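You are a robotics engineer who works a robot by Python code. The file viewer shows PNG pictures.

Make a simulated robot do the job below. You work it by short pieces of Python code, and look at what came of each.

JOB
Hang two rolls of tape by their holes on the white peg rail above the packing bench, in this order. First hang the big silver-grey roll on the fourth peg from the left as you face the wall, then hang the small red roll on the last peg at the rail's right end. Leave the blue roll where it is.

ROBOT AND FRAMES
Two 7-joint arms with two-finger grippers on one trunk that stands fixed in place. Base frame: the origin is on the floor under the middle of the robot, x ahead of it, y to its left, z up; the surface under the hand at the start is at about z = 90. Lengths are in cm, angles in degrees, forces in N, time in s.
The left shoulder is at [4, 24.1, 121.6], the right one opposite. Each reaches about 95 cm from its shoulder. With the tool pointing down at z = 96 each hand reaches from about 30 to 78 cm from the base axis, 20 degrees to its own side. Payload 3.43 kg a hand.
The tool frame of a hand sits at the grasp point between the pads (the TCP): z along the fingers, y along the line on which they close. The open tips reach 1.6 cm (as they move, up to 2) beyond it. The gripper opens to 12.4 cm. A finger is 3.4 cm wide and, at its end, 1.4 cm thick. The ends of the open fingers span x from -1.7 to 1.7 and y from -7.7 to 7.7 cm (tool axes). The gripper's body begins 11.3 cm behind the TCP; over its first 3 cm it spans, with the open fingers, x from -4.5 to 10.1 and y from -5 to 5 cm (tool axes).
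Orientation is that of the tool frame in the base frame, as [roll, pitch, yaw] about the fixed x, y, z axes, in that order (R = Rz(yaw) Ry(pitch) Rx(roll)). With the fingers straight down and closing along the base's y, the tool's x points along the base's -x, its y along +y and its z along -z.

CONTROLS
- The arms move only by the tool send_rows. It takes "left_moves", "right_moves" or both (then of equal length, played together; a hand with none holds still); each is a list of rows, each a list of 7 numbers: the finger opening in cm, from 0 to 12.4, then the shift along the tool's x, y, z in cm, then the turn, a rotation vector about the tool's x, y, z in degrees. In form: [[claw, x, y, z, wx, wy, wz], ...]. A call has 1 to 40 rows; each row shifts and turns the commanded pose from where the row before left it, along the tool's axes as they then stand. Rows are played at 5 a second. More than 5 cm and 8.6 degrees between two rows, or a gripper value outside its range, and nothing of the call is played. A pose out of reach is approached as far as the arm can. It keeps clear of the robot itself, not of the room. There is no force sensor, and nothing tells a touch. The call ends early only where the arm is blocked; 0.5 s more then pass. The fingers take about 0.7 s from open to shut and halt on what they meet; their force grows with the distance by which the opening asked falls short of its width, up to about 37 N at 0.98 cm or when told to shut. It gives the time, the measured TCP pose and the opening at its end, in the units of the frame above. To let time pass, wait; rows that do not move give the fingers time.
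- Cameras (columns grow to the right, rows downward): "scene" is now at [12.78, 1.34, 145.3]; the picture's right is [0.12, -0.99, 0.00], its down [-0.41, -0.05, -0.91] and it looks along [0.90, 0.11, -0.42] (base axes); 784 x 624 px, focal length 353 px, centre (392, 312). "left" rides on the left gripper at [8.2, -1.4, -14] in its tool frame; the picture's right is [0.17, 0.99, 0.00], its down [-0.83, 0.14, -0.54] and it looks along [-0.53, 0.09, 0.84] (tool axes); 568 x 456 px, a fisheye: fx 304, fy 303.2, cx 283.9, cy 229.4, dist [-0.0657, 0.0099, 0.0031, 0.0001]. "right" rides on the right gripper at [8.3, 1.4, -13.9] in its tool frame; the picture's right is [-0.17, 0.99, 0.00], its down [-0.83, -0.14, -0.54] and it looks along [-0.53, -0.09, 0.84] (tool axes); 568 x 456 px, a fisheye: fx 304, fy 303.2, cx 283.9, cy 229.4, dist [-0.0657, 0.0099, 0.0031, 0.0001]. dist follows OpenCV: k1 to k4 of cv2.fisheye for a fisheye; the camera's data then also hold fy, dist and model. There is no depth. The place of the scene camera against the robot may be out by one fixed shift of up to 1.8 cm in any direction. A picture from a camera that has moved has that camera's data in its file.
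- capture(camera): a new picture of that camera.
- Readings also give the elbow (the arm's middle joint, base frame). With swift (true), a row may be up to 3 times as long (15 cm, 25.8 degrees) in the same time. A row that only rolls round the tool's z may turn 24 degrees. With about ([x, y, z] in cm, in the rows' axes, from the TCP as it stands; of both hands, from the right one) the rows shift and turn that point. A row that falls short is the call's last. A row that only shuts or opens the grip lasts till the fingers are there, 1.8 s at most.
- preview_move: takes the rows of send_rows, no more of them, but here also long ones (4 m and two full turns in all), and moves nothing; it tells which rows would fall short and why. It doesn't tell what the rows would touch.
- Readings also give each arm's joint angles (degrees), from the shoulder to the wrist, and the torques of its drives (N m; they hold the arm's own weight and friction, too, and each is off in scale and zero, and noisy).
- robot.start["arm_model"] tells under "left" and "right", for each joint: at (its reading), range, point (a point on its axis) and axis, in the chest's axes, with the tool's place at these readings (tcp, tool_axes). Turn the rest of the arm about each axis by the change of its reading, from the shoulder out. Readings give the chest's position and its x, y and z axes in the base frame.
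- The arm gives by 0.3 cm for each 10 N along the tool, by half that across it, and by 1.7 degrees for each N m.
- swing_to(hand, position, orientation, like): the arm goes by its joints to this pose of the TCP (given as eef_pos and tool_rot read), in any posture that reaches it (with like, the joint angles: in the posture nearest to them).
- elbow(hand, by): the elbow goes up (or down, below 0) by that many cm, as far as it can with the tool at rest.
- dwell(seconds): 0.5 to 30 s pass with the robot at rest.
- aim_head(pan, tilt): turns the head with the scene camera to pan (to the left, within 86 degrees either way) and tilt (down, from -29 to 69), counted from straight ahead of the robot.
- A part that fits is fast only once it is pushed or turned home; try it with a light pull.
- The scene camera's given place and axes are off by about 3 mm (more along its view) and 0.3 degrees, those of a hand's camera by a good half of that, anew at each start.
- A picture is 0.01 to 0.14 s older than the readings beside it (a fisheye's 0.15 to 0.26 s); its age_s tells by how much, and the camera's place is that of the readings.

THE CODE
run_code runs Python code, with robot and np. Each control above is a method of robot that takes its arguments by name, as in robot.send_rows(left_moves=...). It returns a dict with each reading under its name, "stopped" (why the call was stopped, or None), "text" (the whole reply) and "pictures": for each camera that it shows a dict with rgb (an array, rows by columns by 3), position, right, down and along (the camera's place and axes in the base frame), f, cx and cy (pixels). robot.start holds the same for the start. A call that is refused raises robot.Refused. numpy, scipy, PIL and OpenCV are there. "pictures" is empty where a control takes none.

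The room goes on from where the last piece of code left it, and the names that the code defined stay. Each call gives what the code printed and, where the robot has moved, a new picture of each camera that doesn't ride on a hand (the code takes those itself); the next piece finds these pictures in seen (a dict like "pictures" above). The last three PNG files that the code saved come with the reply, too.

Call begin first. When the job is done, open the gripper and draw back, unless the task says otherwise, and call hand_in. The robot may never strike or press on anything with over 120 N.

Request:
begin()

```text
The code runs in /workdir/runs/start0.
clock: 0.0
left_eef_pos: [32.37, 24.22, 145.18]
left_tool_rot: [180.0, 0.0, 180.0]
left_width: 12.41
left_joint angles: [-6.7, 146.7, 51.3, 84.9, -94.0, 154.2, 156.1]
left_joint torques: [8.11, 5.71, 3.9, -5.91, 0.05, 0.05, -0.08]
left_elbow: [9.65, 42.36, 153.28]
right_eef_pos: [42.42, -14.28, 130.95]
right_tool_rot: [179.9, 0.0, 179.9]
right_width: 12.37
right_joint angles: [138.0, 33.2, -99.2, 94.2, -96.5, 131.5, -164.8]
right_joint torques: [12.36, -1.59, 4.3, -5.73, 0.04, -0.04, -0.02]
right_elbow: [25.92, -41.57, 145.32]
chest position: [0.1, 0.11, 121.61]
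chest axes: [[1.0, 0.0, 0.0], [0.0, 1.0, 0.0], [0.0, 0.0, 1.0]]
head pan, tilt: [7.1, 24.6]
at 0 s; pictures: scene
```

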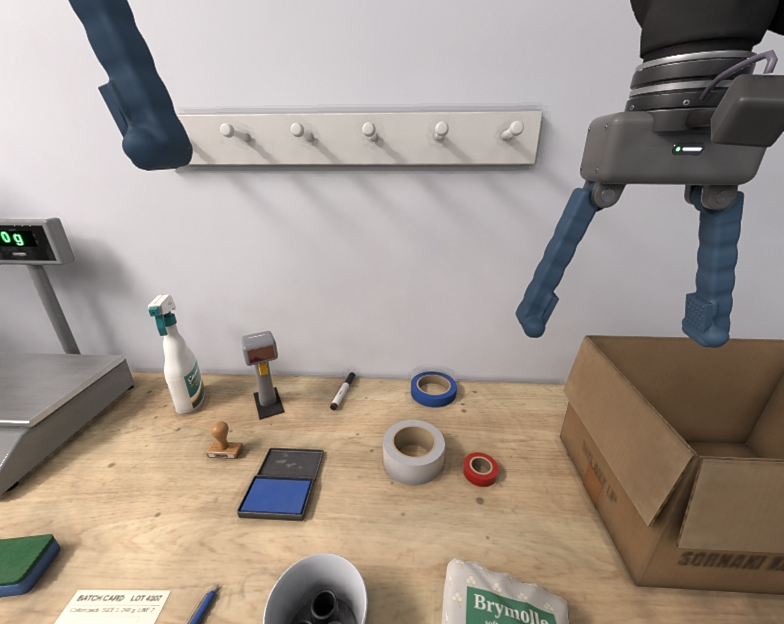

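```python
from PIL import Image
import cv2, json
print(robot.start.keys())
print(robot.start['arm_model'])
s0=robot.start['pictures']['scene']
print({k:v for k,v in s0.items() if k!='rgb'})
for c in ['left','right']:
    r=robot.capture(camera=c)
    p=r['pictures'][c]
    print({k:v for k,v in p.items() if k!='rgb'})
    Image.fromarray(p['rgb']).save(c+'.png')
Image.fromarray(s0['rgb']).resize((1568,1248),Image.LANCZOS).save('s0.png')
```

```text
dict_keys(['stopped', 'text', 'clock', 'left_eef_pos', 'left_tool_rot', 'left_width', 'left_joint angles', 'left_joint torques', 'left_elbow', 'right_eef_pos', 'right_tool_rot', 'right_width', 'right_joint angles', 'right_joint torques', 'right_elbow', 'chest position', 'chest axes', 'head pan, tilt', 'pictures', 'arm_model'])
{'left': {'at': [-6.74, 146.67, 51.3, 84.86, -93.99, 154.23, 156.12], 'range': [[-66.0, 170.0], [-23.0, 147.0], [-147.0, 147.0], [2.0, 144.0], [-164.0, 164.0], [-164.0, 164.0], [-172.0, 172.0]], 'point': [[4.0, 16.84, 0.0], [4.0, 24.13, 0.0], [5.08, 30.16, 9.12], [9.69, 42.21, 31.49], [17.02, 37.71, 38.5], [32.35, 24.13, 48.12], [32.35, 24.13, 42.62]], 'axis': [[0.0, -1.0, 0.0], [0.9931, 0.0, -0.1174], [-0.0981, -0.5494, -0.8298], [0.7347, 0.5225, -0.4328], [-0.6774, 0.6002, -0.4253], [-0.3505, 0.7919, 0.5], [-0.0001, 0.0002, 1.0]], 'slides': [False, False, False, False, False, False, False], 'tcp': [32.35, 24.13, 23.62], 'tool_axes': [[-1.0, 0.0, -0.0001], [0.0, 1.0, -0.0002], [0.0001, -0.0002, -1.0]]}, 'right': {'at': [137.97, 33.18, -99.19, 94.17, -96.49, 131.51, -164.78], 'range': [[-66.0, 170.0], [-23.0, 147.0], [-147.0, 147.0], [2.0, 144.0], [-164.0, 164.0], [-164.0, 164.0], [-172.0, 172.0]], 'point': [[4.0, -16.83, 0.0], [4.0, -24.12, 0.0], [10.16, -30.14, 6.83], [26.02, -41.59, 23.69], [32.55, -33.91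, 28.34], [42.46, -14.36, 33.96], [42.46, -14.35, 28.46]], 'axis': [[0.0, -1.0, 0.0], [0.7428, 0.0, -0.6695], [0.5604, -0.5472, 0.6217], [-0.6748, 0.1336, 0.7258], [0.4382, 0.8639, 0.2484], [-0.2257, 0.8369, -0.4987], [0.0002, 0.0018, -1.0]], 'slides': [False, False, False, False, False, False, False], 'tcp': [42.46, -14.32, 9.46], 'tool_axes': [[-1.0, 0.0018, -0.0002], [0.0018, 1.0, 0.0018], [0.0002, 0.0018, -1.0]]}}
{'position': array([ 12.78,   1.34, 145.3 ]), 'right': array([ 0.1233, -0.9924,  0.    ]), 'down': array([-0.413 , -0.0513, -0.9093]), 'along': array([ 0.9024,  0.1121, -0.4161]), 'f': 352.7, 'cx': 392.0, 'cy': 312.0, 'age_s': 0.098}
{'position': array([ 23.98,  22.67, 159.17]), 'right': array([-1.654e-01,  9.862e-01, -1.000e-04]), 'down': array([0.8305, 0.1393, 0.5393]), 'along': array([ 0.5319,  0.0891, -0.842 ]), 'f': 304.0, 'cx': 283.9, 'cy': 229.4, 'fy': 303.2, 'dist': array([-0.0657,  0.0099,  0.0031,  0.0001]), 'model': 'fisheye', 'age_s': 0.226}
{'position': array([ 34.07, -12.78, 144.93]), 'right': array([0.1675, 0.9859, 0.002 ]), 'down': array([ 0.8307, -0.1422,  0.5383]), 'along': array([ 0.5311, -0.0884, -0.8427]), 'f': 304.0, 'cx': 283.9, 'cy': 229.4, 'fy': 303.2, 'dist': array([-0.0657,  0.0099,  0.0031,  0.0001]), 'model': 'fisheye', 'age_s': 0.213}
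at 0 s; pictures: left.png, right.png, s0.png
```

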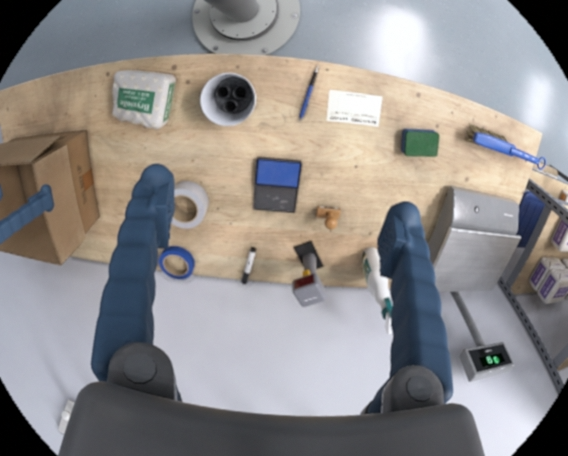

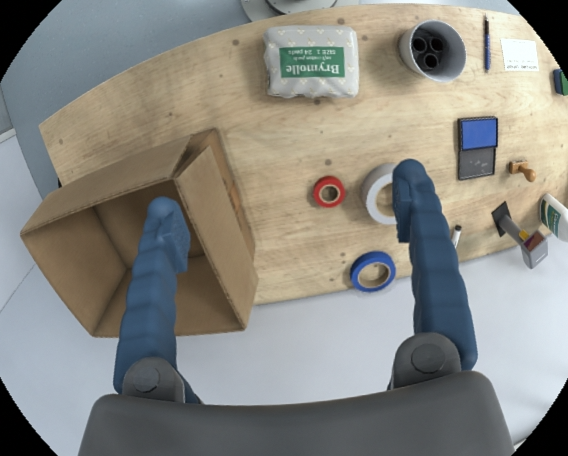

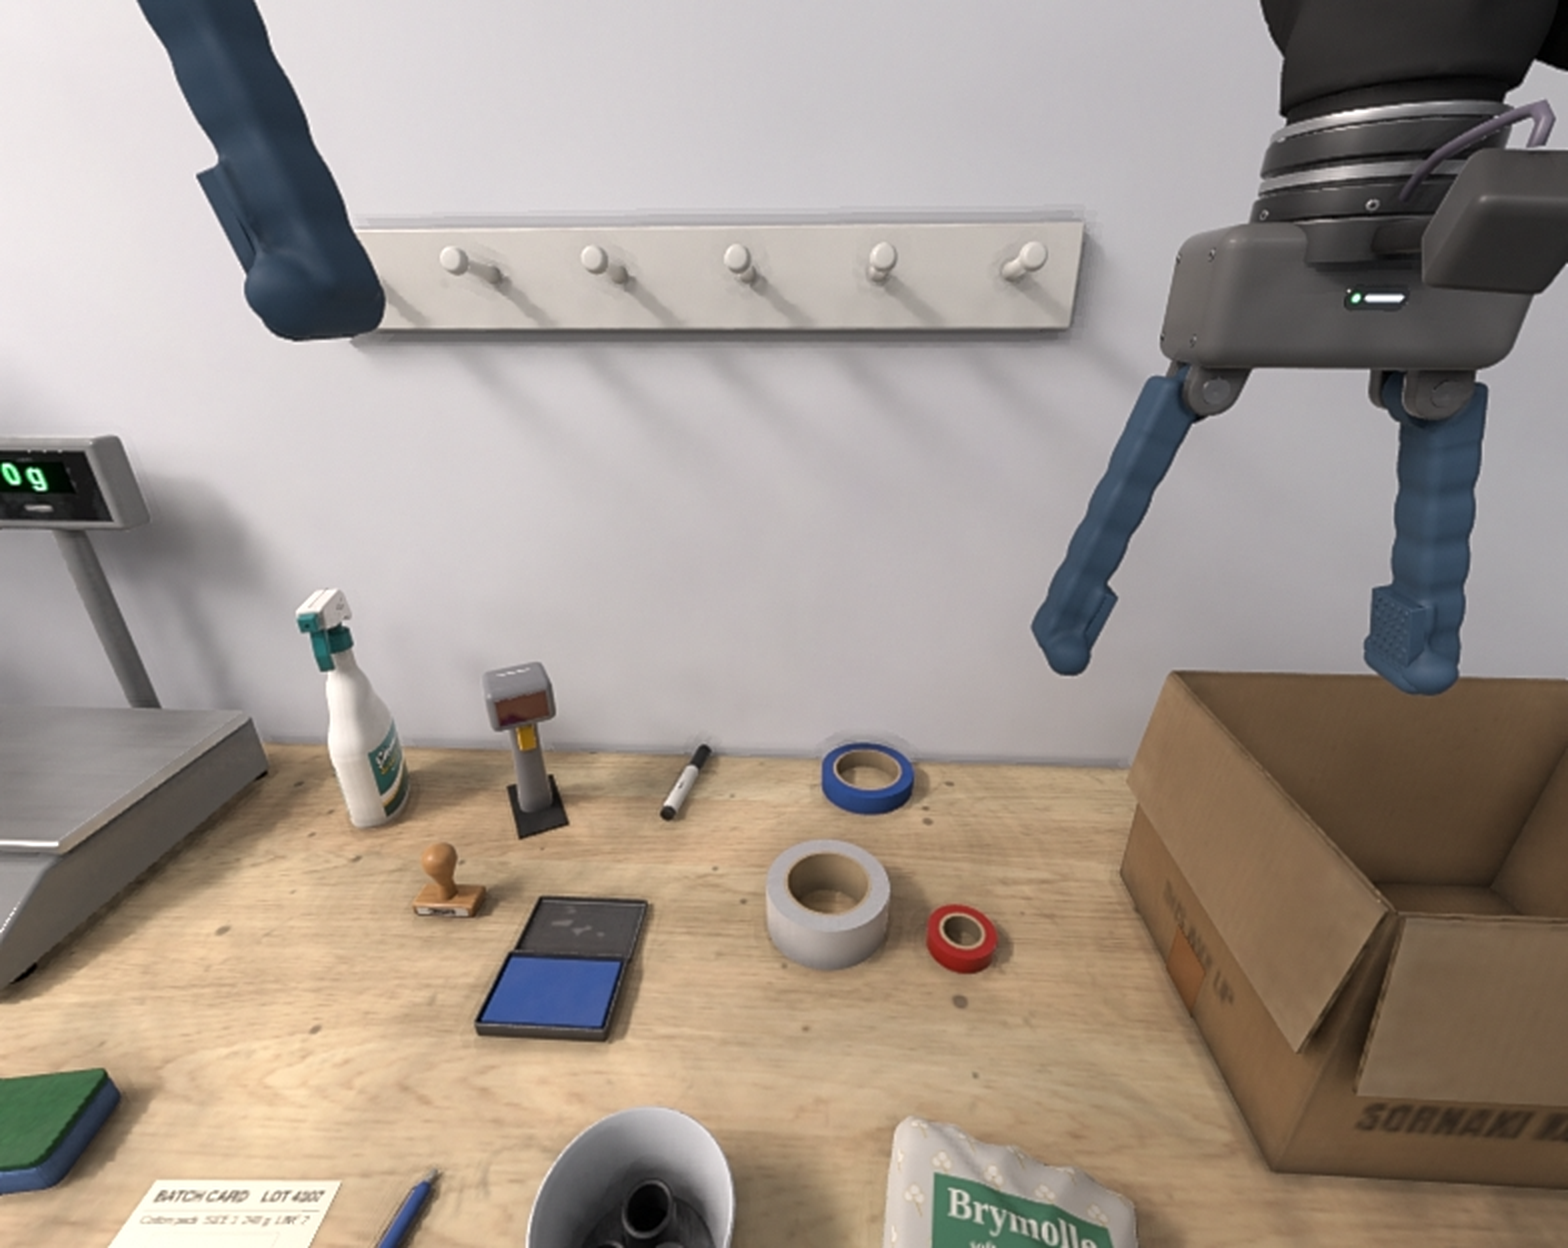

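```python
from scipy.spatial.transform import Rotation as Ro
np.set_printoptions(precision=2,suppress=True,linewidth=160)
ST=dict(robot.start)
def upd(r):
    for k,v in r.items():
        if k not in('pictures','text'): ST[k]=v
    return r
def Rm(rpy): return Ro.from_euler('xyz',rpy,degrees=True).as_matrix()
def rpy(R): return Ro.from_matrix(R).as_euler('xyz',degrees=True)
def pose(h): return np.array(ST[h+'_eef_pos'],float),Rm(ST[h+'_tool_rot'])
def rot(ax,a): return Ro.from_rotvec(np.radians(a)*np.array(ax,float)/np.linalg.norm(ax)).as_matrix()
GR={'left':12.4,'right':12.4}
def mkrows(p0,R0,p1,R1,g,step=3.0,ang=6.0,n=None):
    p1=np.array(p1,float)
    rv=Ro.from_matrix(R0.T@R1).as_rotvec()
    if n is None: n=max(1,int(np.ceil(max(np.linalg.norm(p1-p0)/step,np.degrees(np.linalg.norm(rv))/ang))))
    rows=[];R=R0.copy();d=(p1-p0)/n;dR=Ro.from_rotvec(rv/n).as_matrix()
    for i in range(n):
        rows.append([float(g)]+[float(x) for x in R.T@d]+[float(x) for x in np.degrees(rv/n)])
        R=R@dR
    return rows
def show(h):
    print(h,'pos',ST[h+'_eef_pos'],'rot',ST[h+'_tool_rot'],'w',ST[h+'_width'],'\n   q',ST[h+'_joint angles'],'elb',ST[h+'_elbow'],'\n   tq',ST[h+'_joint torques'])
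def goto(h,p,R=None,g=None,step=3.0,ang=6.0,quiet=False):
    p0,R0=pose(h)
    if R is None: R=R0
    if g is not None: GR[h]=g
    rows=mkrows(p0,R0,p,R,GR[h],step,ang)
    for i in range(0,len(rows),40):
        r=upd(robot.send_rows(**{h+'_moves':rows[i:i+40]}))
        if r['stopped']:
            print('STOPPED',r['stopped']);break
    if not quiet: show(h)
    return r
def prev(h,wps):
    p0,R0=pose(h);rows=[]
    for p,R in wps:
        rows+=mkrows(p0,R0,p,R,GR[h],n=1);p0=np.array(p,float);R0=R
    r=robot.preview_move(**{h+'_moves':rows});print(r['text']);return r
def grip(h,g):
    GR[h]=g
    r=upd(robot.send_rows(**{h+'_moves':[[g,0,0,0,0,0,0]]}));show(h);return r
def cap(c,name=None,scale=2):
    r=robot.capture(camera=c);p=r['pictures'][c]
    if name:
        im=Image.fromarray(p['rgb']);im.resize((int(im.width*scale),int(im.height*scale)),Image.LANCZOS).save(name+'.png')
    return p
def ray(p,u,v):
    if p.get('model')=='fisheye':
        K=np.array([[p['f'],0,p['cx']],[0,p['fy'],p['cy']],[0,0,1]])
        a,b=cv2.fisheye.undistortPoints(np.array([[[u,v]]],float),K,np.array(p['dist'],float))[0,0]
    else: a,b=(u-p['cx'])/p['f'],(v-p['cy'])/p['f']
    d=p['along']+a*p['right']+b*p['down'];return np.array(p['position'],float),d/np.linalg.norm(d)
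def proj(p,X):
    X=np.atleast_2d(X)-p['position'];x=X@p['right'];y=X@p['down'];z=X@p['along']
    if p.get('model')=='fisheye':
        r=np.hypot(x,y)+1e-12;t=np.arctan2(r,z);k=p['dist'];td=t*(1+k[0]*t**2+k[1]*t**4+k[2]*t**6+k[3]*t**8)
        return np.c_[p['cx']+p['f']*td*x/r,p['cy']+p['fy']*td*y/r]
    return np.c_[p['cx']+p['f']*x/z,p['cy']+p['f']*y/z]
def hit(p,u,v,ax,val):
    o,d=ray(p,u,v);return o+d*(val-o[ax])/d[ax]
def tri(obs):
    A=np.zeros((3,3));b=np.zeros(3);rs=[ray(*o) for o in obs]
    for o,d in rs:
        M=np.eye(3)-np.outer(d,d);A+=M;b+=M@o
    X=np.linalg.solve(A,b)
    return X,np.array([np.linalg.norm(np.cross(X-o,d)) for o,d in rs])
def crop(p,box,name,s=6,pts=None):
    from PIL import ImageDraw
    im=Image.fromarray(p['rgb']).crop(box);im=im.resize((im.width*s,im.height*s),Image.BICUBIC)
    d=ImageDraw.Draw(im)
    for x in range((box[0]//10+1)*10,box[2],10):
        X=(x-box[0]+.5)*s;d.line([X,0,X,6],fill=(255,0,0))
        if x%20==0: d.text((X-8,7),str(x),fill=(255,0,0))
    for y in range((box[1]//10+1)*10,box[3],10):
        Y=(y-box[1]+.5)*s;d.line([0,Y,6,Y],fill=(255,0,0))
        if y%20==0: d.text((8,Y-5),str(y),fill=(255,0,0))
    if pts is not None:
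        for u,v in pts:
            X=(u-box[0]+.5)*s;Y=(v-box[1]+.5)*s;d.ellipse([X-1.2,Y-1.2,X+1.2,Y+1.2],fill=(0,255,0))
    if name: im.save(name+'.png')
    return im
RD=Rm([180,0,180])
RH=rot([0,1,0],-90)@RD
print(RH)
L0=cap('left');R0p=cap('right')
print('wall',hit(s0,392,378,2,90),hit(s0,540,383,2,90),hit(s0,150,373,2,90))
print('grey',tri([(s0,414,440),(R0p,392,193)]))
print('red',tri([(s0,481,465),(R0p,329,192)]))
prev('left',[([45,35,145],RD),([60,30,145],RH)])
prev('right',[([62,-20,143],RH)])
```

```text
[[-0. -0.  1.]
 [ 0.  1.  0.]
 [-1.  0. -0.]]
wall [90.61 11.01 90.  ] [ 93.17 -27.7   90.  ] [84.77 76.97 90.  ]
grey (array([58.87,  2.81, 99.5 ]), array([0.6, 0.6]))
red (array([58.41, -8.49, 96.15]), array([0.13, 0.13]))
left hand would fall short: row 1, 2 (row 1: joint 2, 6 at its end (1 is at the shoulder); short by 4.1 cm and 0.0 degrees; another posture of the arm reaches the last pose)
every row is in reach
at 0 s; pictures: scene
```

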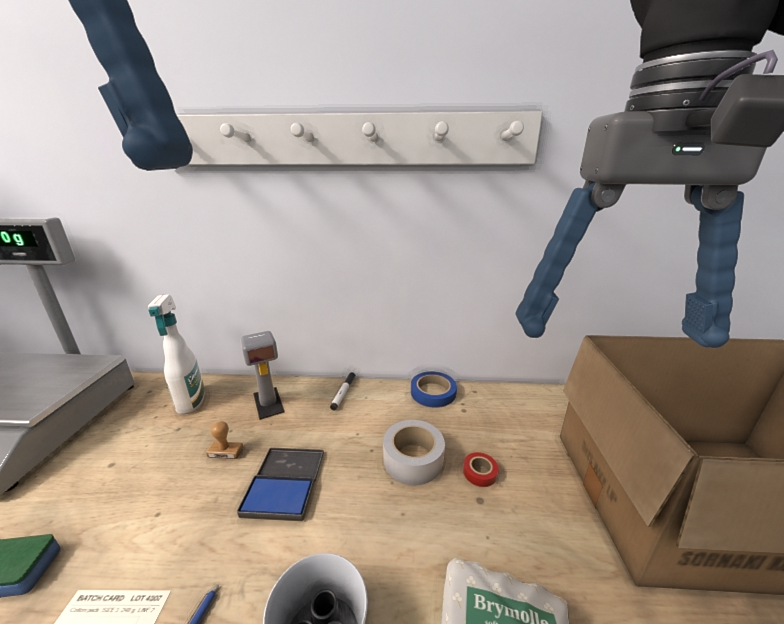

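```python
prev('left',[([45,28,135],rot([0,1,0],-30)@RD),([58,32,140],RH)])
prev('left',[([58,32,140],RH)])
crop(L0,(130,130,350,310),'a',5);crop(R0p,(290,100,560,310),'b',4);crop(s0,(200,360,520,530),'c',4)
```

```text
left hand would fall short: row 2 (row 2: joint 1, 7 at its end (1 is at the shoulder); short by 12.7 cm and 53.0 degrees; another posture of the arm reaches the last pose)
left hand would fall short: row 1 (row 1: joint 1, 7 at its end (1 is at the shoulder); short by 11.4 cm and 38.0 degrees; another posture of the arm reaches the last pose)
at 0 s; pictures: scene, a.png, b.png, c.png
```

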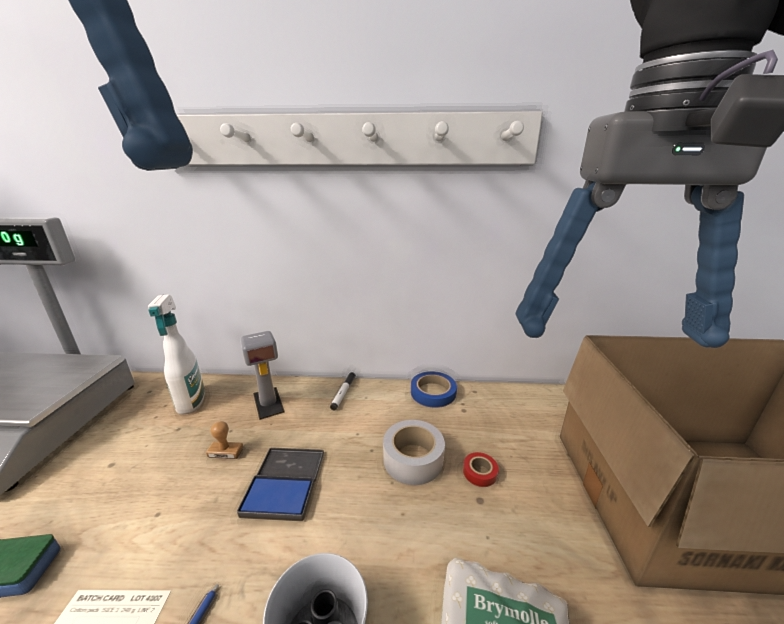

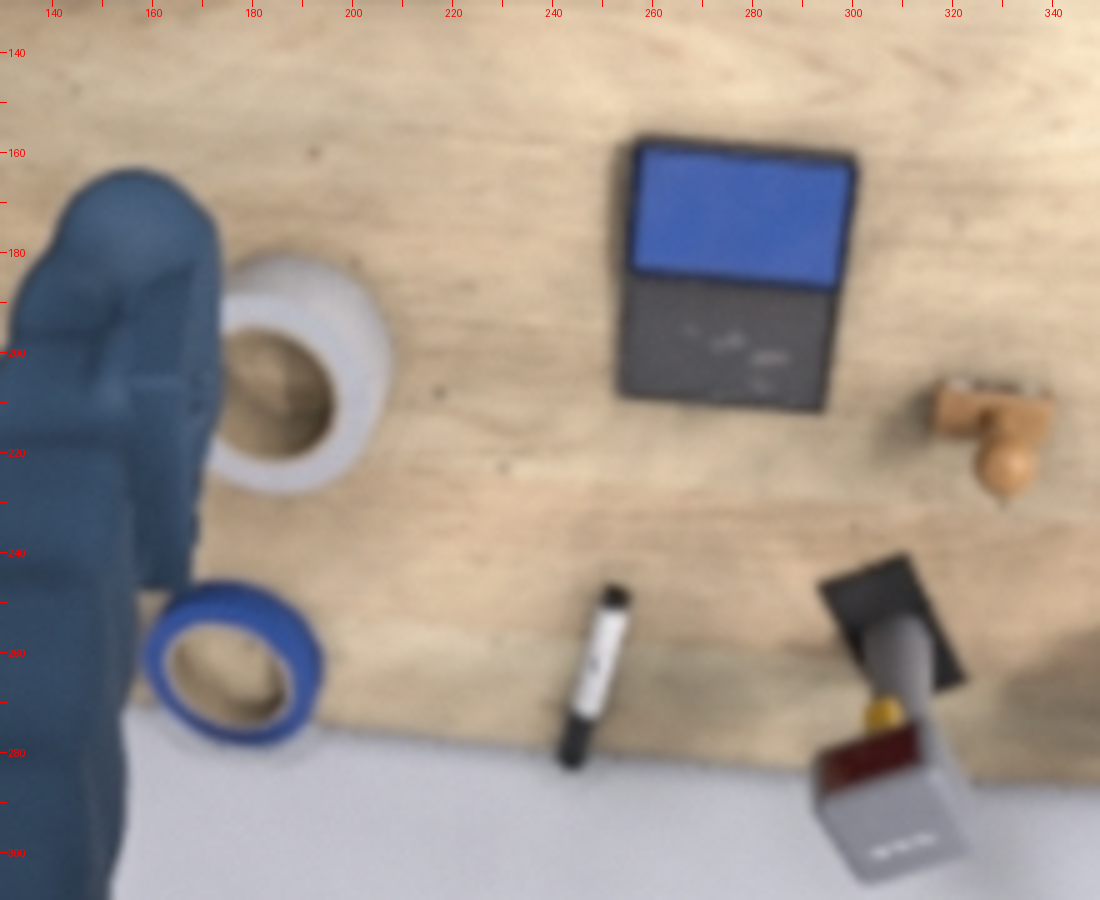

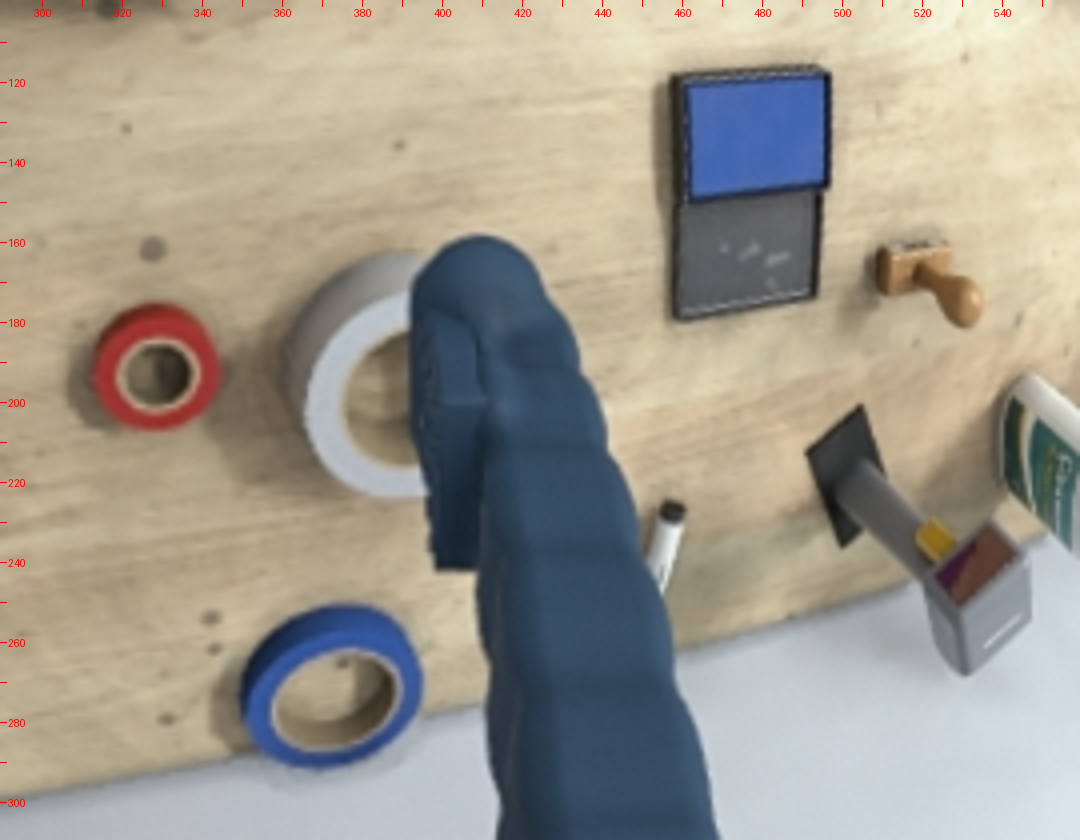

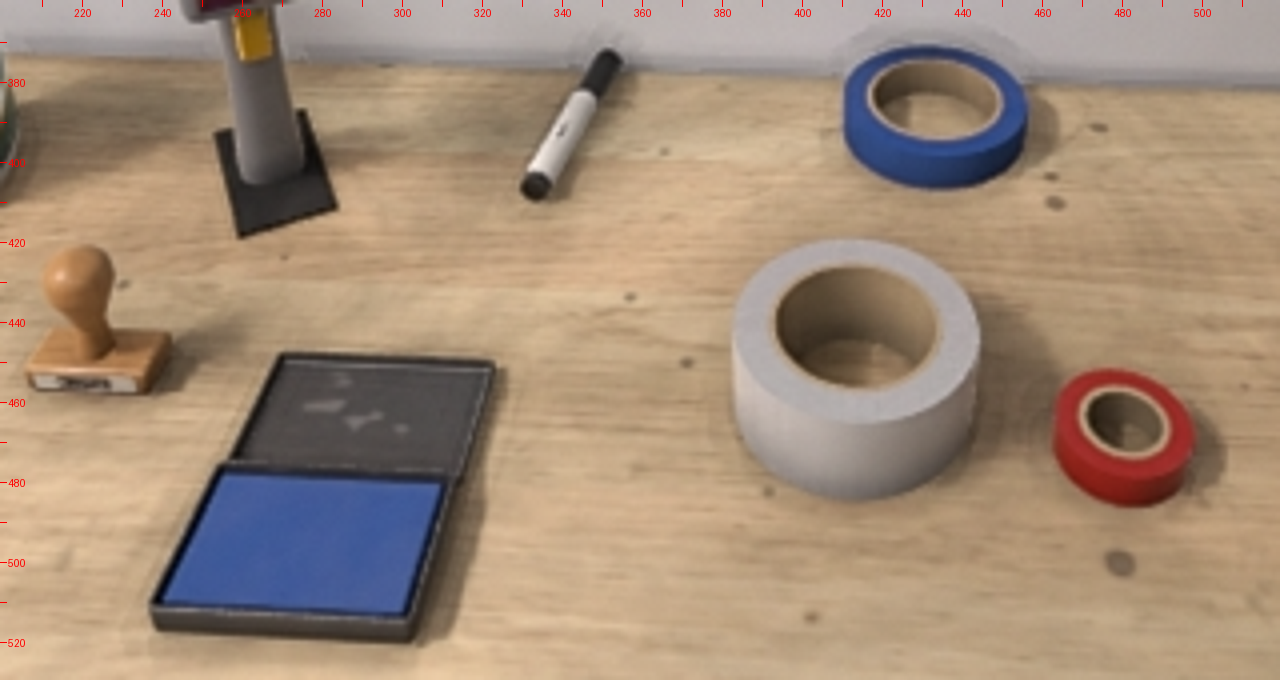

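```python
F=[((402.3,513.7),(192.3,160),(389.3,135.7)),((283.8,411.5),(293.4,246.8),(491.3,212.8)),((259.3,418.7),(310.6,240.2),(504.5,200.6)),((433,384.3),(174.8,264.2),(372.8,274.3)),((333.3,405.7),(252.6,249),(457.5,227.5))]
for s,l,r in F:
    X,e=tri([(L0,*l),(R0p,*r)]);print(X,e,'scene resid',proj(s0,X)[0]-s, tri([(s0,*s),(L0,*l),(R0p,*r)]))
AM=robot.start['arm_model'];CH=np.array(ST['chest position'])
def fk(h,q,all=False):
    m=AM[h];R=np.eye(3);t=np.zeros(3);pts=[]
    for i in range(7):
        P=np.array(m['point'][i]);pts.append(R@P+t+CH)
        Ri=rot(m['axis'][i],q[i]-m['at'][i]);t=R@(P-Ri@P)+t;R=R@Ri
    p=R@np.array(m['tcp'])+t+CH;Rt=R@np.array(m['tool_axes']).T
    return (p,Rt,pts) if all else (p,Rt)
from scipy.optimize import least_squares
def ik(h,p,R,q0,w=0.003):
    rg=np.array(AM[h]['range']);q0=np.clip(q0,rg[:,0]+3.1,rg[:,1]-3.1)
    def f(q):
        a,b=fk(h,q);return np.r_[a-p,np.degrees(Ro.from_matrix(R.T@b).as_rotvec())*.5,w*(q-q0)]
    s=least_squares(f,q0,bounds=(rg[:,0]+3,rg[:,1]-3));return s.x,np.linalg.norm(s.fun[:6])
print(fk('left',ST['left_joint angles']))
rng=np.random.default_rng(0)
for h,p,R in [('left',[59,3,99],RD),('left',[78,14,143],RH),('right',[59,3,99],RD),('right',[78,14,143],RH)]:
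    print(h,p)
    rg=np.array(AM[h]['range'])
    for k in range(8):
        q,e=ik(h,np.array(p,float),R,rng.uniform(rg[:,0],rg[:,1]))
        if e<.2: print('  ',q.round(0),fk(h,q,True)[2][3])
```

```text
[50.44  4.63 91.71] [0.09 0.09] scene resid [-1.7  3.8] (array([50.4 ,  4.53, 92.24]), array([0.32, 0.24, 0.22]))
[71.65 33.31 91.65] [0.12 0.12] scene resid [-1.    2.36] (array([71.5 , 33.1 , 92.11]), array([0.3 , 0.16, 0.28]))
[68.74 37.52 91.57] [0.15 0.15] scene resid [-0.31  2.84] (array([68.57, 37.31, 92.11]), array([0.32, 0.11, 0.35]))
[82.17  0.09 93.92] [0.23 0.23] scene resid [0.22 3.92] (array([81.65,  0.15, 94.85]), array([0.48, 0.19, 0.53]))
[73.8  22.34 92.3 ] [0.12 0.12] scene resid [-0.41  3.55] (array([73.52, 22.17, 93.01]), array([0.42, 0.19, 0.38]))
(array([ 32.44,  24.23, 145.23]), array([[-1.,  0.,  0.],
       [ 0.,  1.,  0.],
       [-0.,  0., -1.]]))
left [59, 3, 99]
   [  98.   14. -100.   76. -112.  102. -151.] [ 40.04  30.39 126.22]
   [ 108.   11. -116.   76.  -93.   88. -148.] [ 39.2   28.7  131.54]
left [78, 14, 143]
   [ 71. -20.   6.  88.   4. -79.  17.] [ 37.82  12.05 113.55]
   [ 86.  21. -47.  88.  36. -83.  69.] [ 39.2   35.14 121.43]
   [108.  30. -82.  88.  45. -73.  91.] [ 35.48  40.06 132.36]
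   [ 71. -20.   6.  88. 139.  79. 152.] [ 37.83  12.05 113.56]
right [59, 3, 99]
   [  68.   -3.  -48.   69.  121. -161.  125.] [ 38.75 -19.93 110.04]
   [  82.    5.  -73.   69.  122. -128.  107.] [ 40.61 -24.22 117.33]
   [ 68.  -3. -48.  69. 158. 161. 161.] [ 38.75 -19.92 110.03]
right [78, 14, 143]
   [ 135.  -20. -136.   51. -129.   54.  -96.] [ 29.67  -9.46 143.65]
   [ 92. -20. -44.  51.   9. -79.  74.] [ 37.67  -9.47 125.19]
   [ 92. -20. -44.  51.   9. -79.  74.] [ 37.67  -9.46 125.21]
at 0 s; pictures: none, as the robot has not moved
```

```python
RV=rot([0,1,0],-65)@RD
q,e=ik('left',np.array([55,34,138.]),RV,np.array([115,30,-100,90,-115,90,-130.]));print(q,e,fk('left',q,True)[2][3])
try:
    r=upd(robot.swing_to(hand='left',position=[55,34,138],orientation=list(rpy(RV)),like=list(q)));print(r['text'])
except robot.Refused as ex: print('refused',ex)
goto('right',[60,-20,138],RV)
L1=cap('left','left');R1=cap('right','right')
```

```text
[ 136.11   69.83  -93.65  120.06 -133.09   89.34 -153.65] 0.0012738736843562327 [ 15.02  57.55 132.67]
clock: 5.9
left_eef_pos: [55.0, 34.0, 138.11]
left_tool_rot: [179.8, 65.1, 179.8]
left_width: 12.41
left_joint angles: [10.9, 145.9, 6.1, 119.8, -91.9, 28.4, -128.4]
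left_joint torques: [6.97, 8.73, 5.49, -7.82, -0.23, -0.43, -0.11]
left_elbow: [1.09, 44.36, 152.34]
right_eef_pos: [42.42, -14.28, 130.95]
right_tool_rot: [179.9, 0.0, 179.9]
right_width: 12.37
right_joint angles: [138.0, 33.2, -99.2, 94.2, -96.5, 131.5, -164.8]
right_joint torques: [12.43, -2.08, 4.36, -5.33, 0.06, -0.03, 0.07]
right_elbow: [26.05, -41.56, 145.04]
chest position: [0.1, 0.11, 121.61]
chest axes: [[1.0, 0.0, 0.0], [0.0, 1.0, 0.0], [0.0, 0.0, 1.0]]
head pan, tilt: [7.1, 24.6]
right pos [59.92, -19.94, 138.13] rot [-179.7, 65.1, -180.0] w 12.37 
   q [133.8, 47.5, -96.8, 114.1, -139.8, 90.8, -136.6] elb [23.8, -49.27, 140.11] 
   tq [11.87, -3.82, 4.87, -5.06, -0.79, -0.69, 0.03]
at 9 s; pictures: scene, left.png, right.png
```

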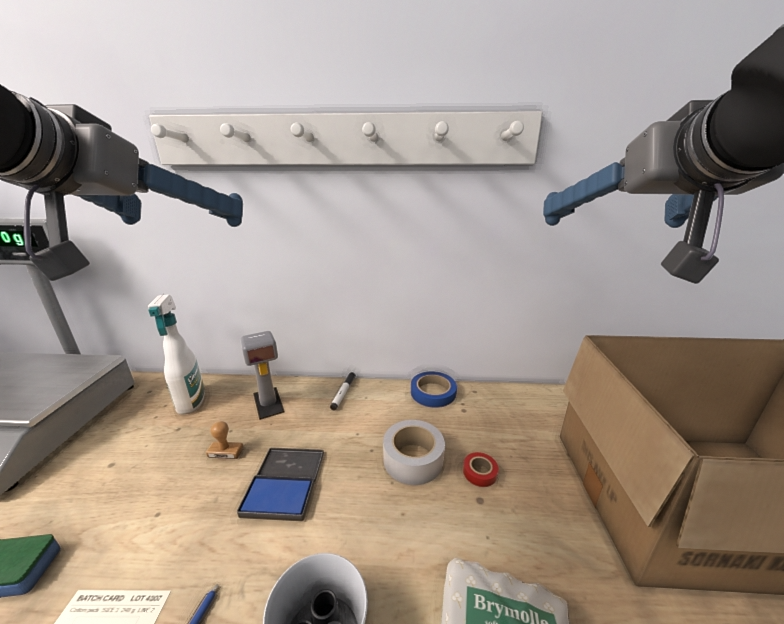

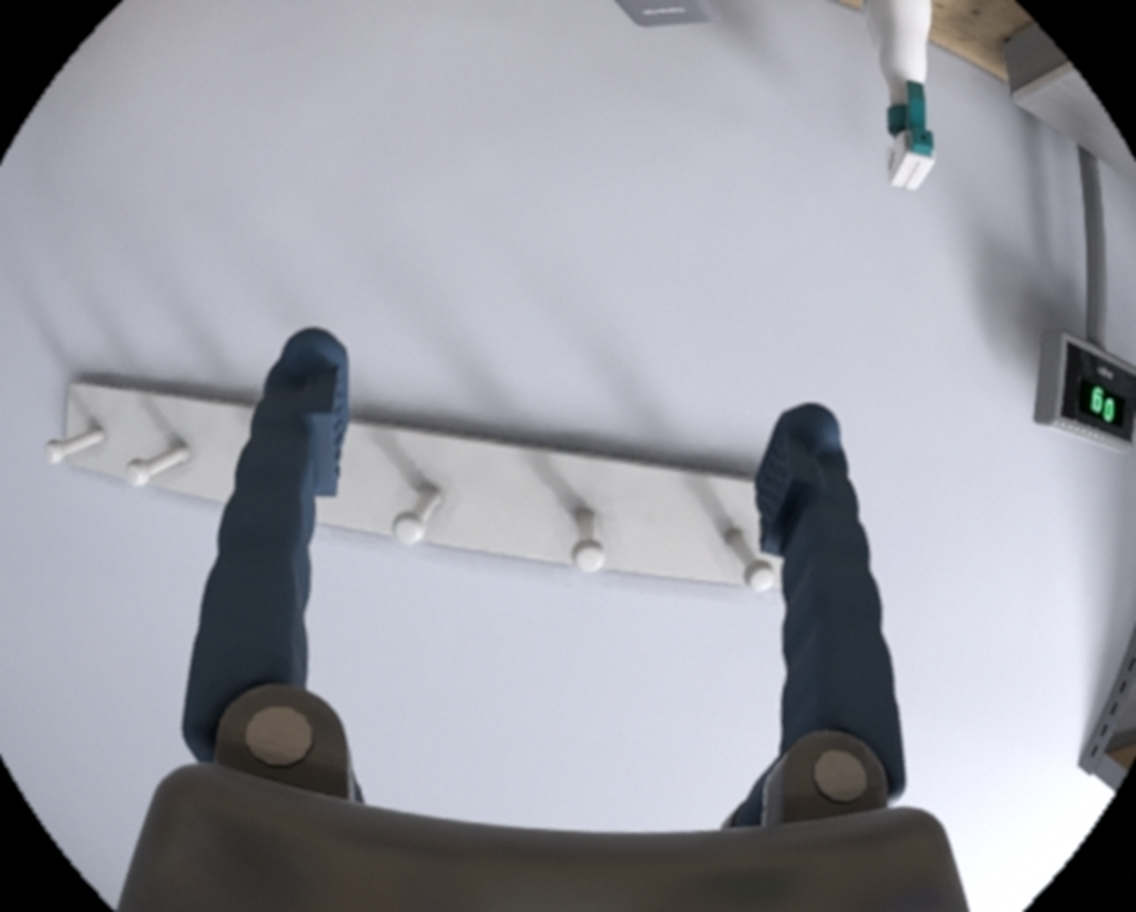

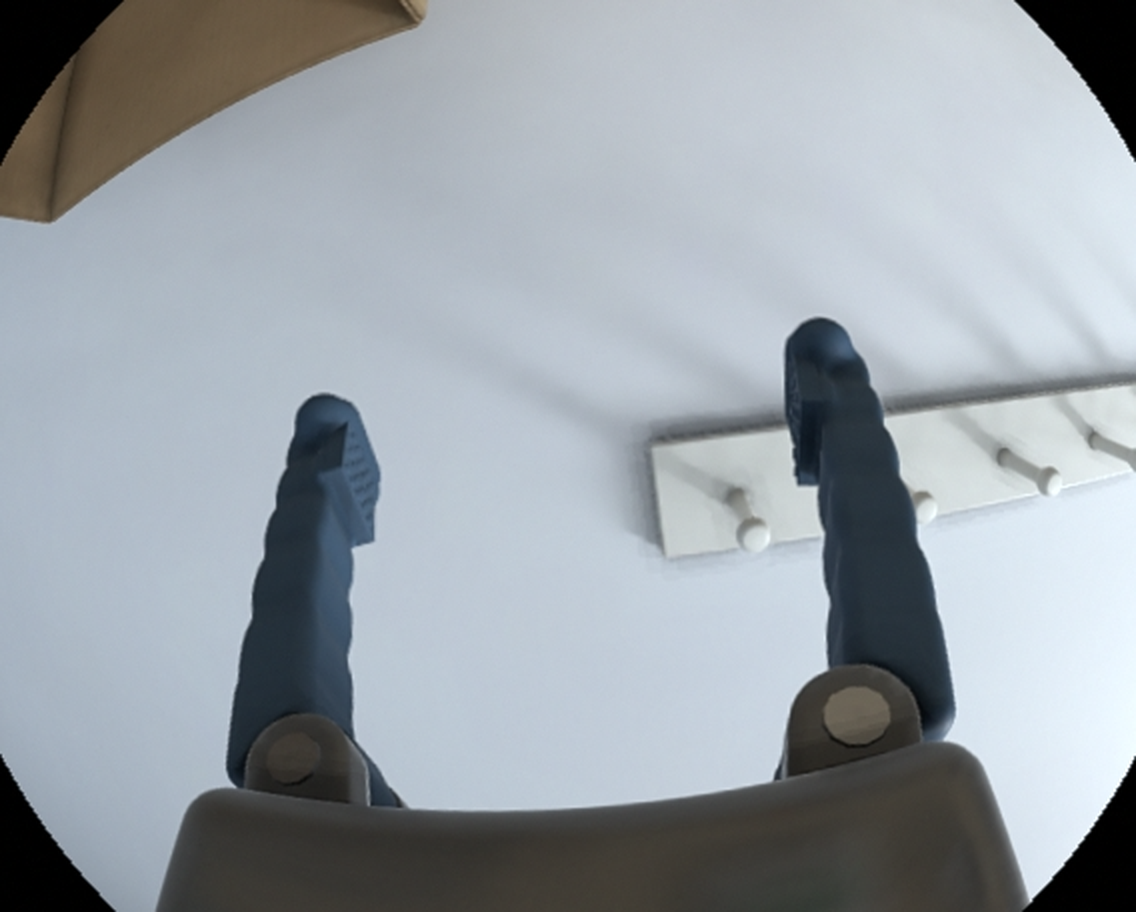

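```python
S1=seen['scene']
crop(S1,(340,100,560,180),'a',7);crop(L1,(10,180,240,290),'b',6);crop(R1,(310,180,568,300),'c',6)
```

```text
at 9 s; pictures: a.png, b.png, c.png
```

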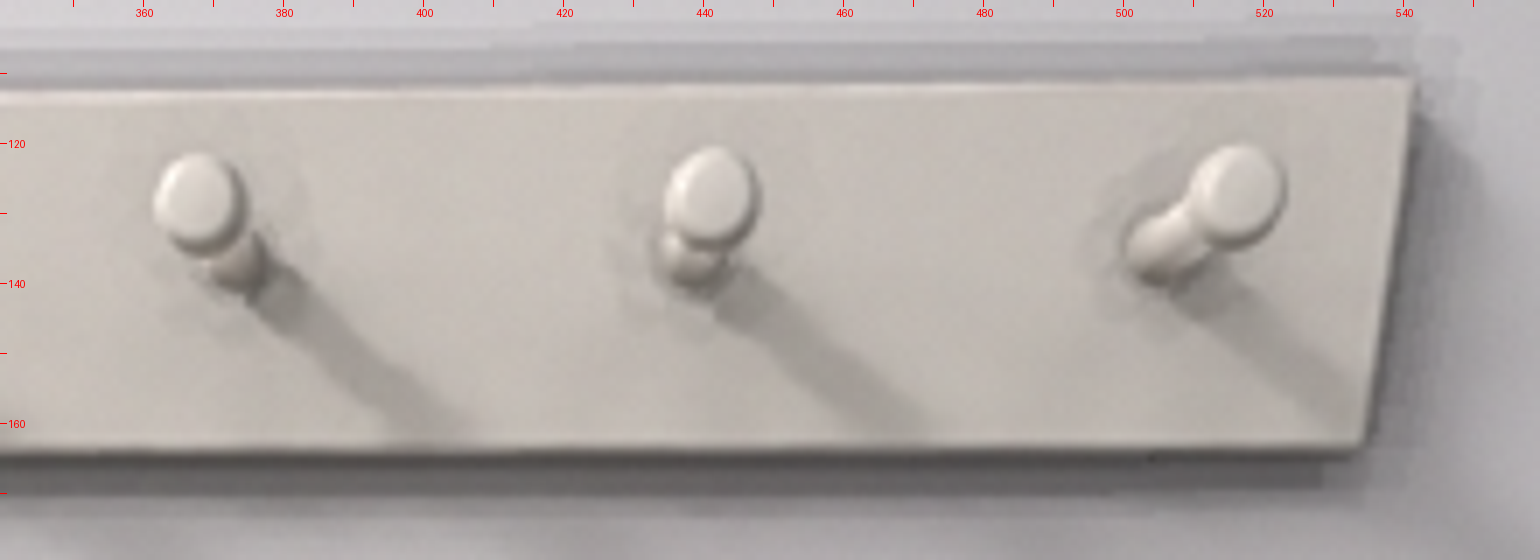

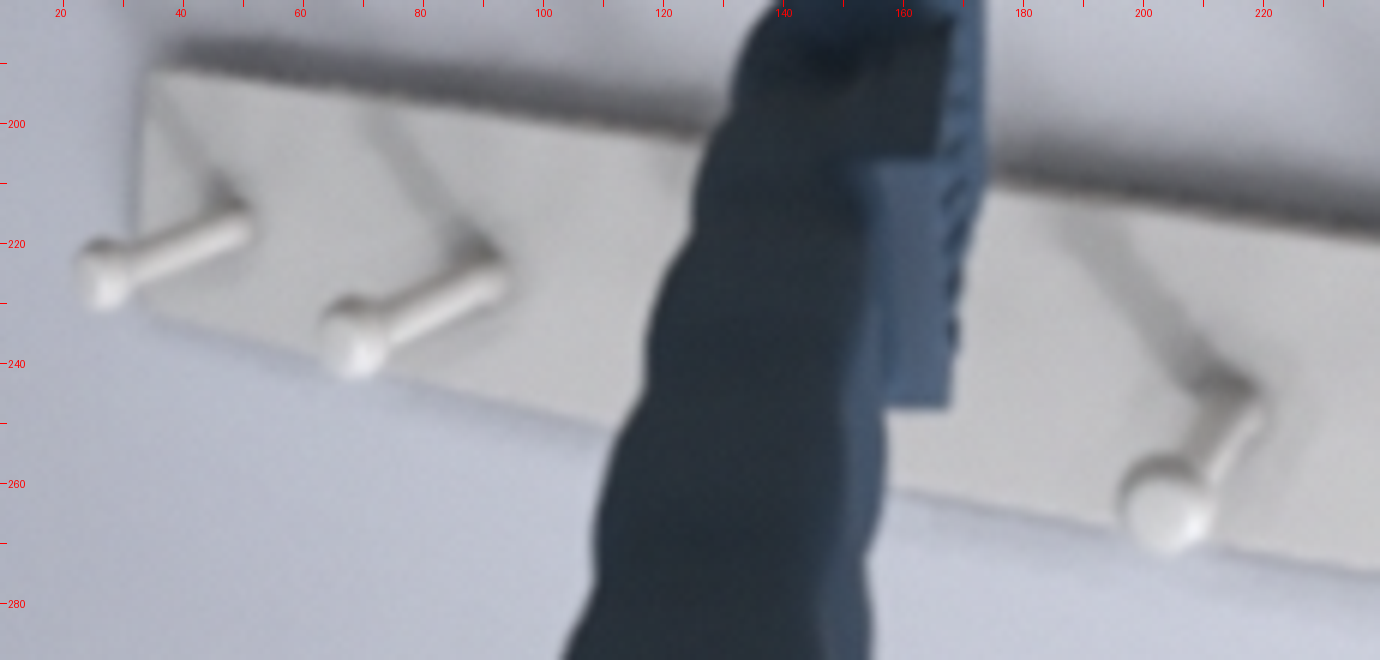

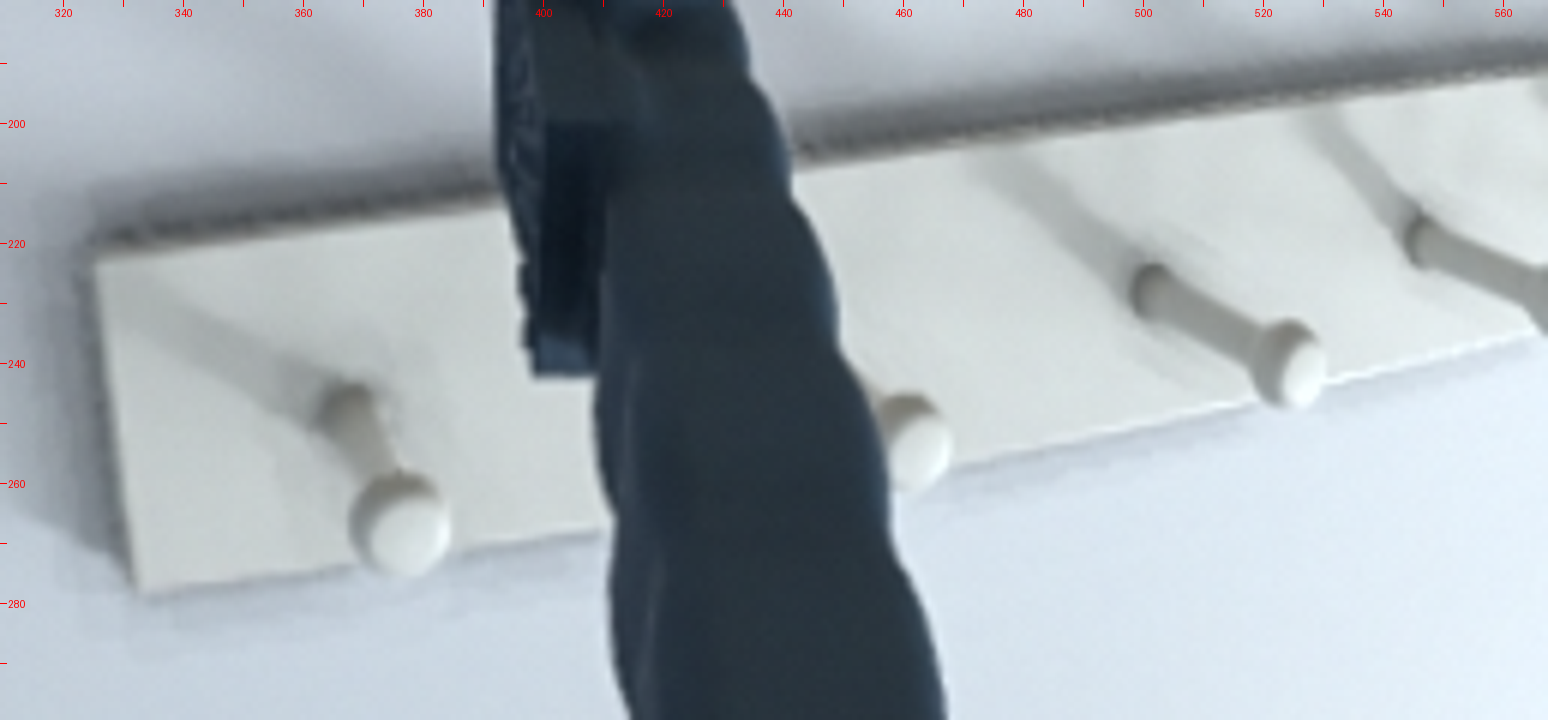

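```python
O={'k6':[(L1,26.8,225.2),(R1,376,266.6),(S1,516.3,127.6)],
'r6':[(L1,49,216),(R1,367,248),(S1,505,135.5)],
'k5':[(L1,68.5,235.5),(R1,460.5,253),(S1,441.2,128)],
'k4':[(R1,524.3,240),(S1,367.8,128.6)],
'r4':[(R1,501.5,227.8),(S1,373.5,136.7)],
'r3':[(L1,214.3,245.5),(R1,546,219.6)],
'cb':[(L1,34.5,191),(R1,325.5,223),(S1,534.3,163.3)],
'ct':[(L1,32.5,231),(R1,332.3,278.3),(S1,541.3,110.8)]}
for k,o in O.items():
    X,e=tri(o[:2]);print(k,X,e, (proj(S1,X)[0]-o[2][1:]) if len(o)>2 else '')
for p,R in [([45,30,125],RD),([55,20,120],RD),([65,25,135],RV),([70,28,140],RH)]:
    print(p,ik('left',np.array(p,float),R,np.array([115,30,-100,90,-115,90,-130.])))
```

```text
k6 [ 80.83 -11.02 147.57] [0.02 0.02] [-0.97  8.1 ]
r6 [ 87.99 -10.73 146.59] [0.01 0.01] [0.58 7.56]
k5 [ 80.04   1.34 147.55] [0.01 0.01] [-0.25  8.01]
k4 [ 79.86  14.05 148.23] [0.54 0.54] 
r4 [ 86.89  14.27 147.27] [0.47 0.47] 
r3 [ 85.61  26.2  146.53] [0.18 0.18] 
cb [ 88.37 -16.49 141.98] [0.04 0.04] [-1.33  6.36]
ct [ 88.18 -16.51 150.57] [0.02 0.02] [-0.12  7.81]
[45, 30, 125] (array([ 152.66,   48.53, -128.2 ,  105.38,  -90.04,  112.73, -169.  ]), np.float64(2.964874571925945))
[55, 20, 120] (array([ 132.82,   32.23, -118.99,   86.45,  -90.14,  108.29, -169.  ]), np.float64(0.7640114388096771))
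[65, 25, 135] (array([ 129.4 ,   51.92, -100.07,  109.73, -139.69,   80.51, -138.44]), np.float64(0.0010865889687844354))
[70, 28, 140] (array([ 144.8 ,   49.32, -128.95,  108.21, -161.  ,   53.07, -101.91]), np.float64(1.2187723342991328))
at 9 s; pictures: none, as the robot has not moved
```

```python
WY=3.7
def RDy(y): return rot([0,0,1],y)@RD
def RHy(y,tilt=0): return rot([0,0,1],WY)@rot([0,1,0],-90+tilt)@RDy(y)
for y in (-90,90):
    print('yaw',y,'tool x',RDy(y)[:,0],RHy(y)[:,0])
    q=np.array([108,11,-116,76,-93,88,-60.])
    for p,R in [([48,22,125],RDy(y)),([54,3,112],RDy(y)),([54,3,95],RDy(y)),([54,8,120],RDy(y)),([62,12,135],rot([0,1,0],-45)@RDy(y)),([72,13,141],RHy(y)),([83,13,139],RHy(y))]:
        q,e=ik('left',np.array(p,float),R,q);print(p,q.round(0),round(e,2),fk('left',q,True)[2][3])
```

```text
yaw -90 tool x [-0.  1.  0.] [-0.06  1.   -0.  ]
[48, 22, 125] [ 165.   24. -144.  141. -101.   48. -169.] 23.69 [ 15.31  37.5  154.  ]
[54, 3, 112] [ 149.    4. -143.  122.  -90.   29. -169.] 16.4 [ 25.36  24.79 151.59]
[54, 3, 95] [ 128.    2. -144.  114. -100.   34. -169.] 10.82 [ 34.62  23.67 142.08]
[54, 8, 120] [ 157.   10. -144.  127.  -92.   32. -169.] 20.0 [ 20.89  29.07 153.95]
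[62, 12, 135] [ 164.   15. -144.  117. -117.   43. -169.] 10.98 [ 16.31  31.73 155.46]
[72, 13, 141] [ 152.   14. -144.  101. -157.   59. -163.] 0.0 [ 23.09  31.2  152.3 ]
[83, 13, 139] [ 137.    9. -144.   77. -156.   48. -165.] 0.0 [ 30.75  28.35 146.58]
yaw 90 tool x [-0. -1.  0.] [ 0.06 -1.   -0.  ]
[48, 22, 125] [ 142.   38. -119.   95.  -90.  116.  -81.] 0.0 [ 23.94  44.71 144.8 ]
[54, 3, 112] [ 121.   15. -111.   84.  -89.   99.  -59.] 0.0 [ 35.61  30.76 139.36]
[54, 3, 95] [ 106.   15. -115.   89.  -97.   83.  -46.] 0.0 [ 39.21  31.03 130.1 ]
[54, 8, 120] [ 129.   19. -112.   81.  -88.  109.  -71.] 0.0 [ 32.6   33.61 142.85]
[62, 12, 135] [ 139.   29. -107.   94. -114.   89.  -53.] 0.0 [ 26.65  39.49 146.31]
[72, 13, 141] [ 146.   21. -134.  101. -161.   66.    4.] 0.01 [ 25.55  35.13 149.4 ]
[83, 13, 139] [ 132.   15. -132.   77. -160.   54.    4.] 0.0 [ 32.27  31.42 144.1 ]
at 9 s; pictures: none, as the robot has not moved
```

```python
p=np.array([52,22,126.]);R=rot([0,1,0],-15)@RDy(90)
q,e=ik('left',p,R,np.array([132,30,-115,88,-90,110,-78.]));print(q,e)
try:
    r=upd(robot.swing_to(hand='left',position=list(p),orientation=list(rpy(R)),like=list(q)));print(r['stopped']);show('left')
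except robot.Refused as ex: print('refused',ex)
L2=cap('left','left')
```

```text
[ 141.24   41.31 -114.01   99.    -97.34  106.16  -72.24] 0.0007128084533624967
None
left pos [51.98, 22.14, 125.96] rot [-165.2, 0.1, -90.0] w 12.41 
   q [139.9, 41.6, -112.3, 98.6, -99.0, 107.9, -73.0] elb [23.86, 46.23, 143.17] 
   tq [16.57, -4.87, 7.99, -4.88, -0.14, -0.13, -0.12]
at 14 s; pictures: scene, left.png
```

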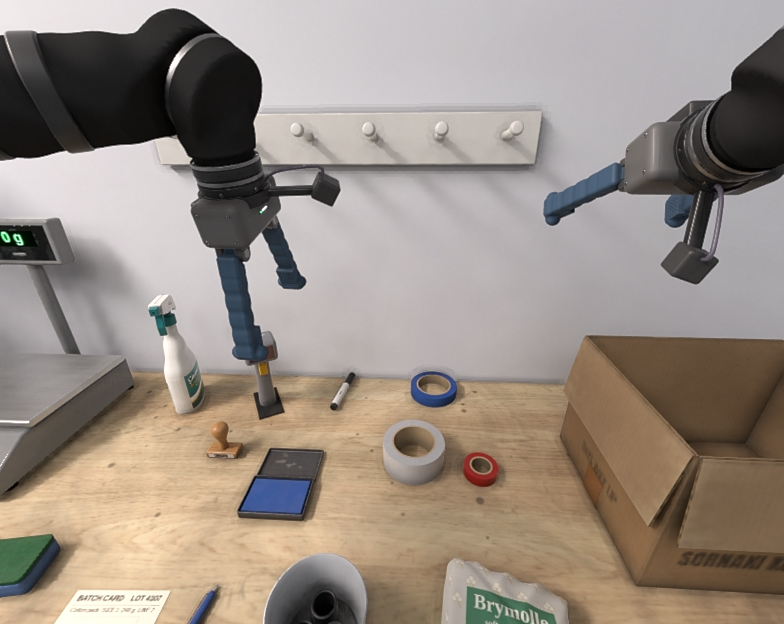

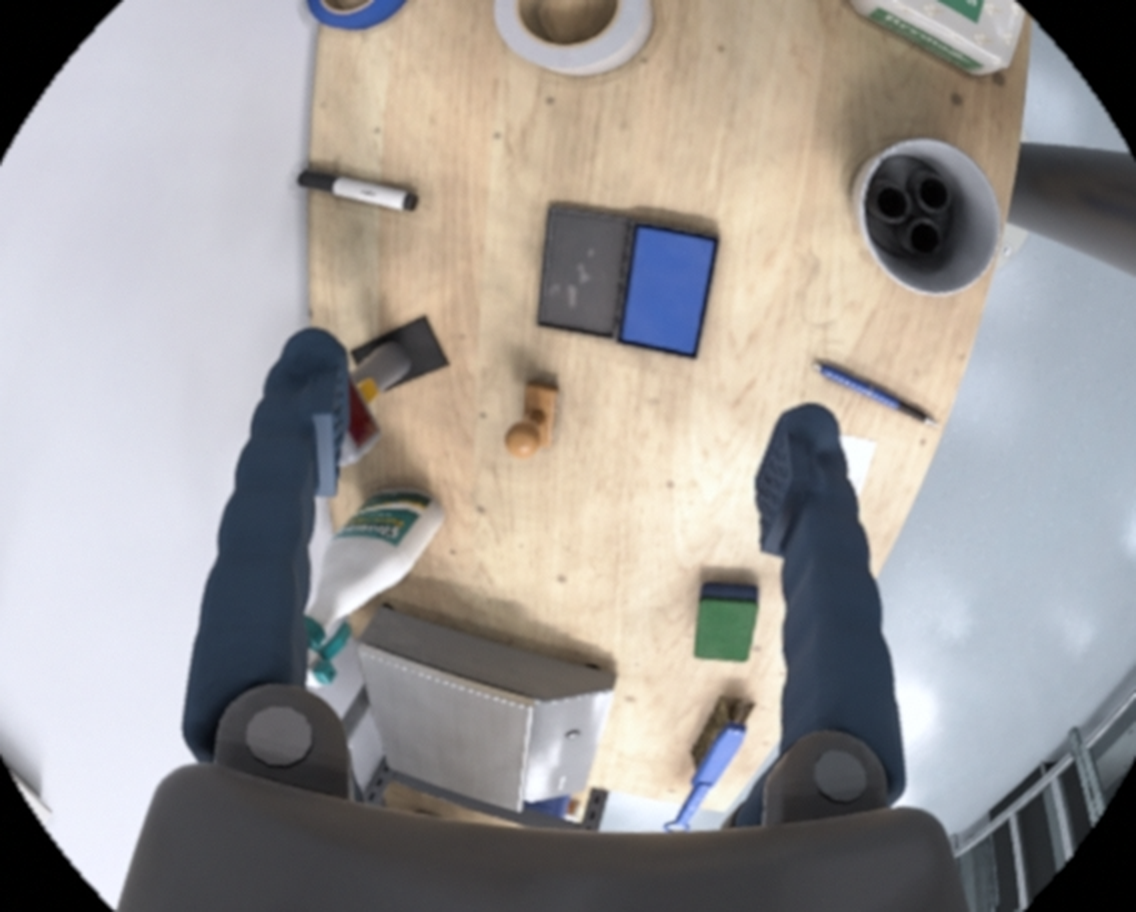

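```python
goto('right',[62,-30,138],RV)
R2=cap('right','right')
goto('left',[60,3,112],RDy(90))
L3=cap('left','left')
```

```text
right pos [62.14, -30.06, 137.86] rot [179.1, 65.2, 179.6] w 12.37 
   q [131.4, 59.3, -96.2, 110.2, -134.8, 82.3, -148.1] elb [20.0, -54.24, 135.62] 
   tq [11.28, -5.63, 5.07, -3.44, -0.63, -0.65, 0.13]
left pos [60.2, 2.89, 112.1] rot [-179.7, 0.0, -89.7] w 12.41 
   q [117.0, 9.5, -111.7, 67.1, -91.9, 104.0, -70.9] elb [37.09, 27.35, 136.84] 
   tq [22.74, 1.57, 7.32, -4.33, 0.02, 0.08, -0.11]
at 17 s; pictures: scene, right.png, left.png
```

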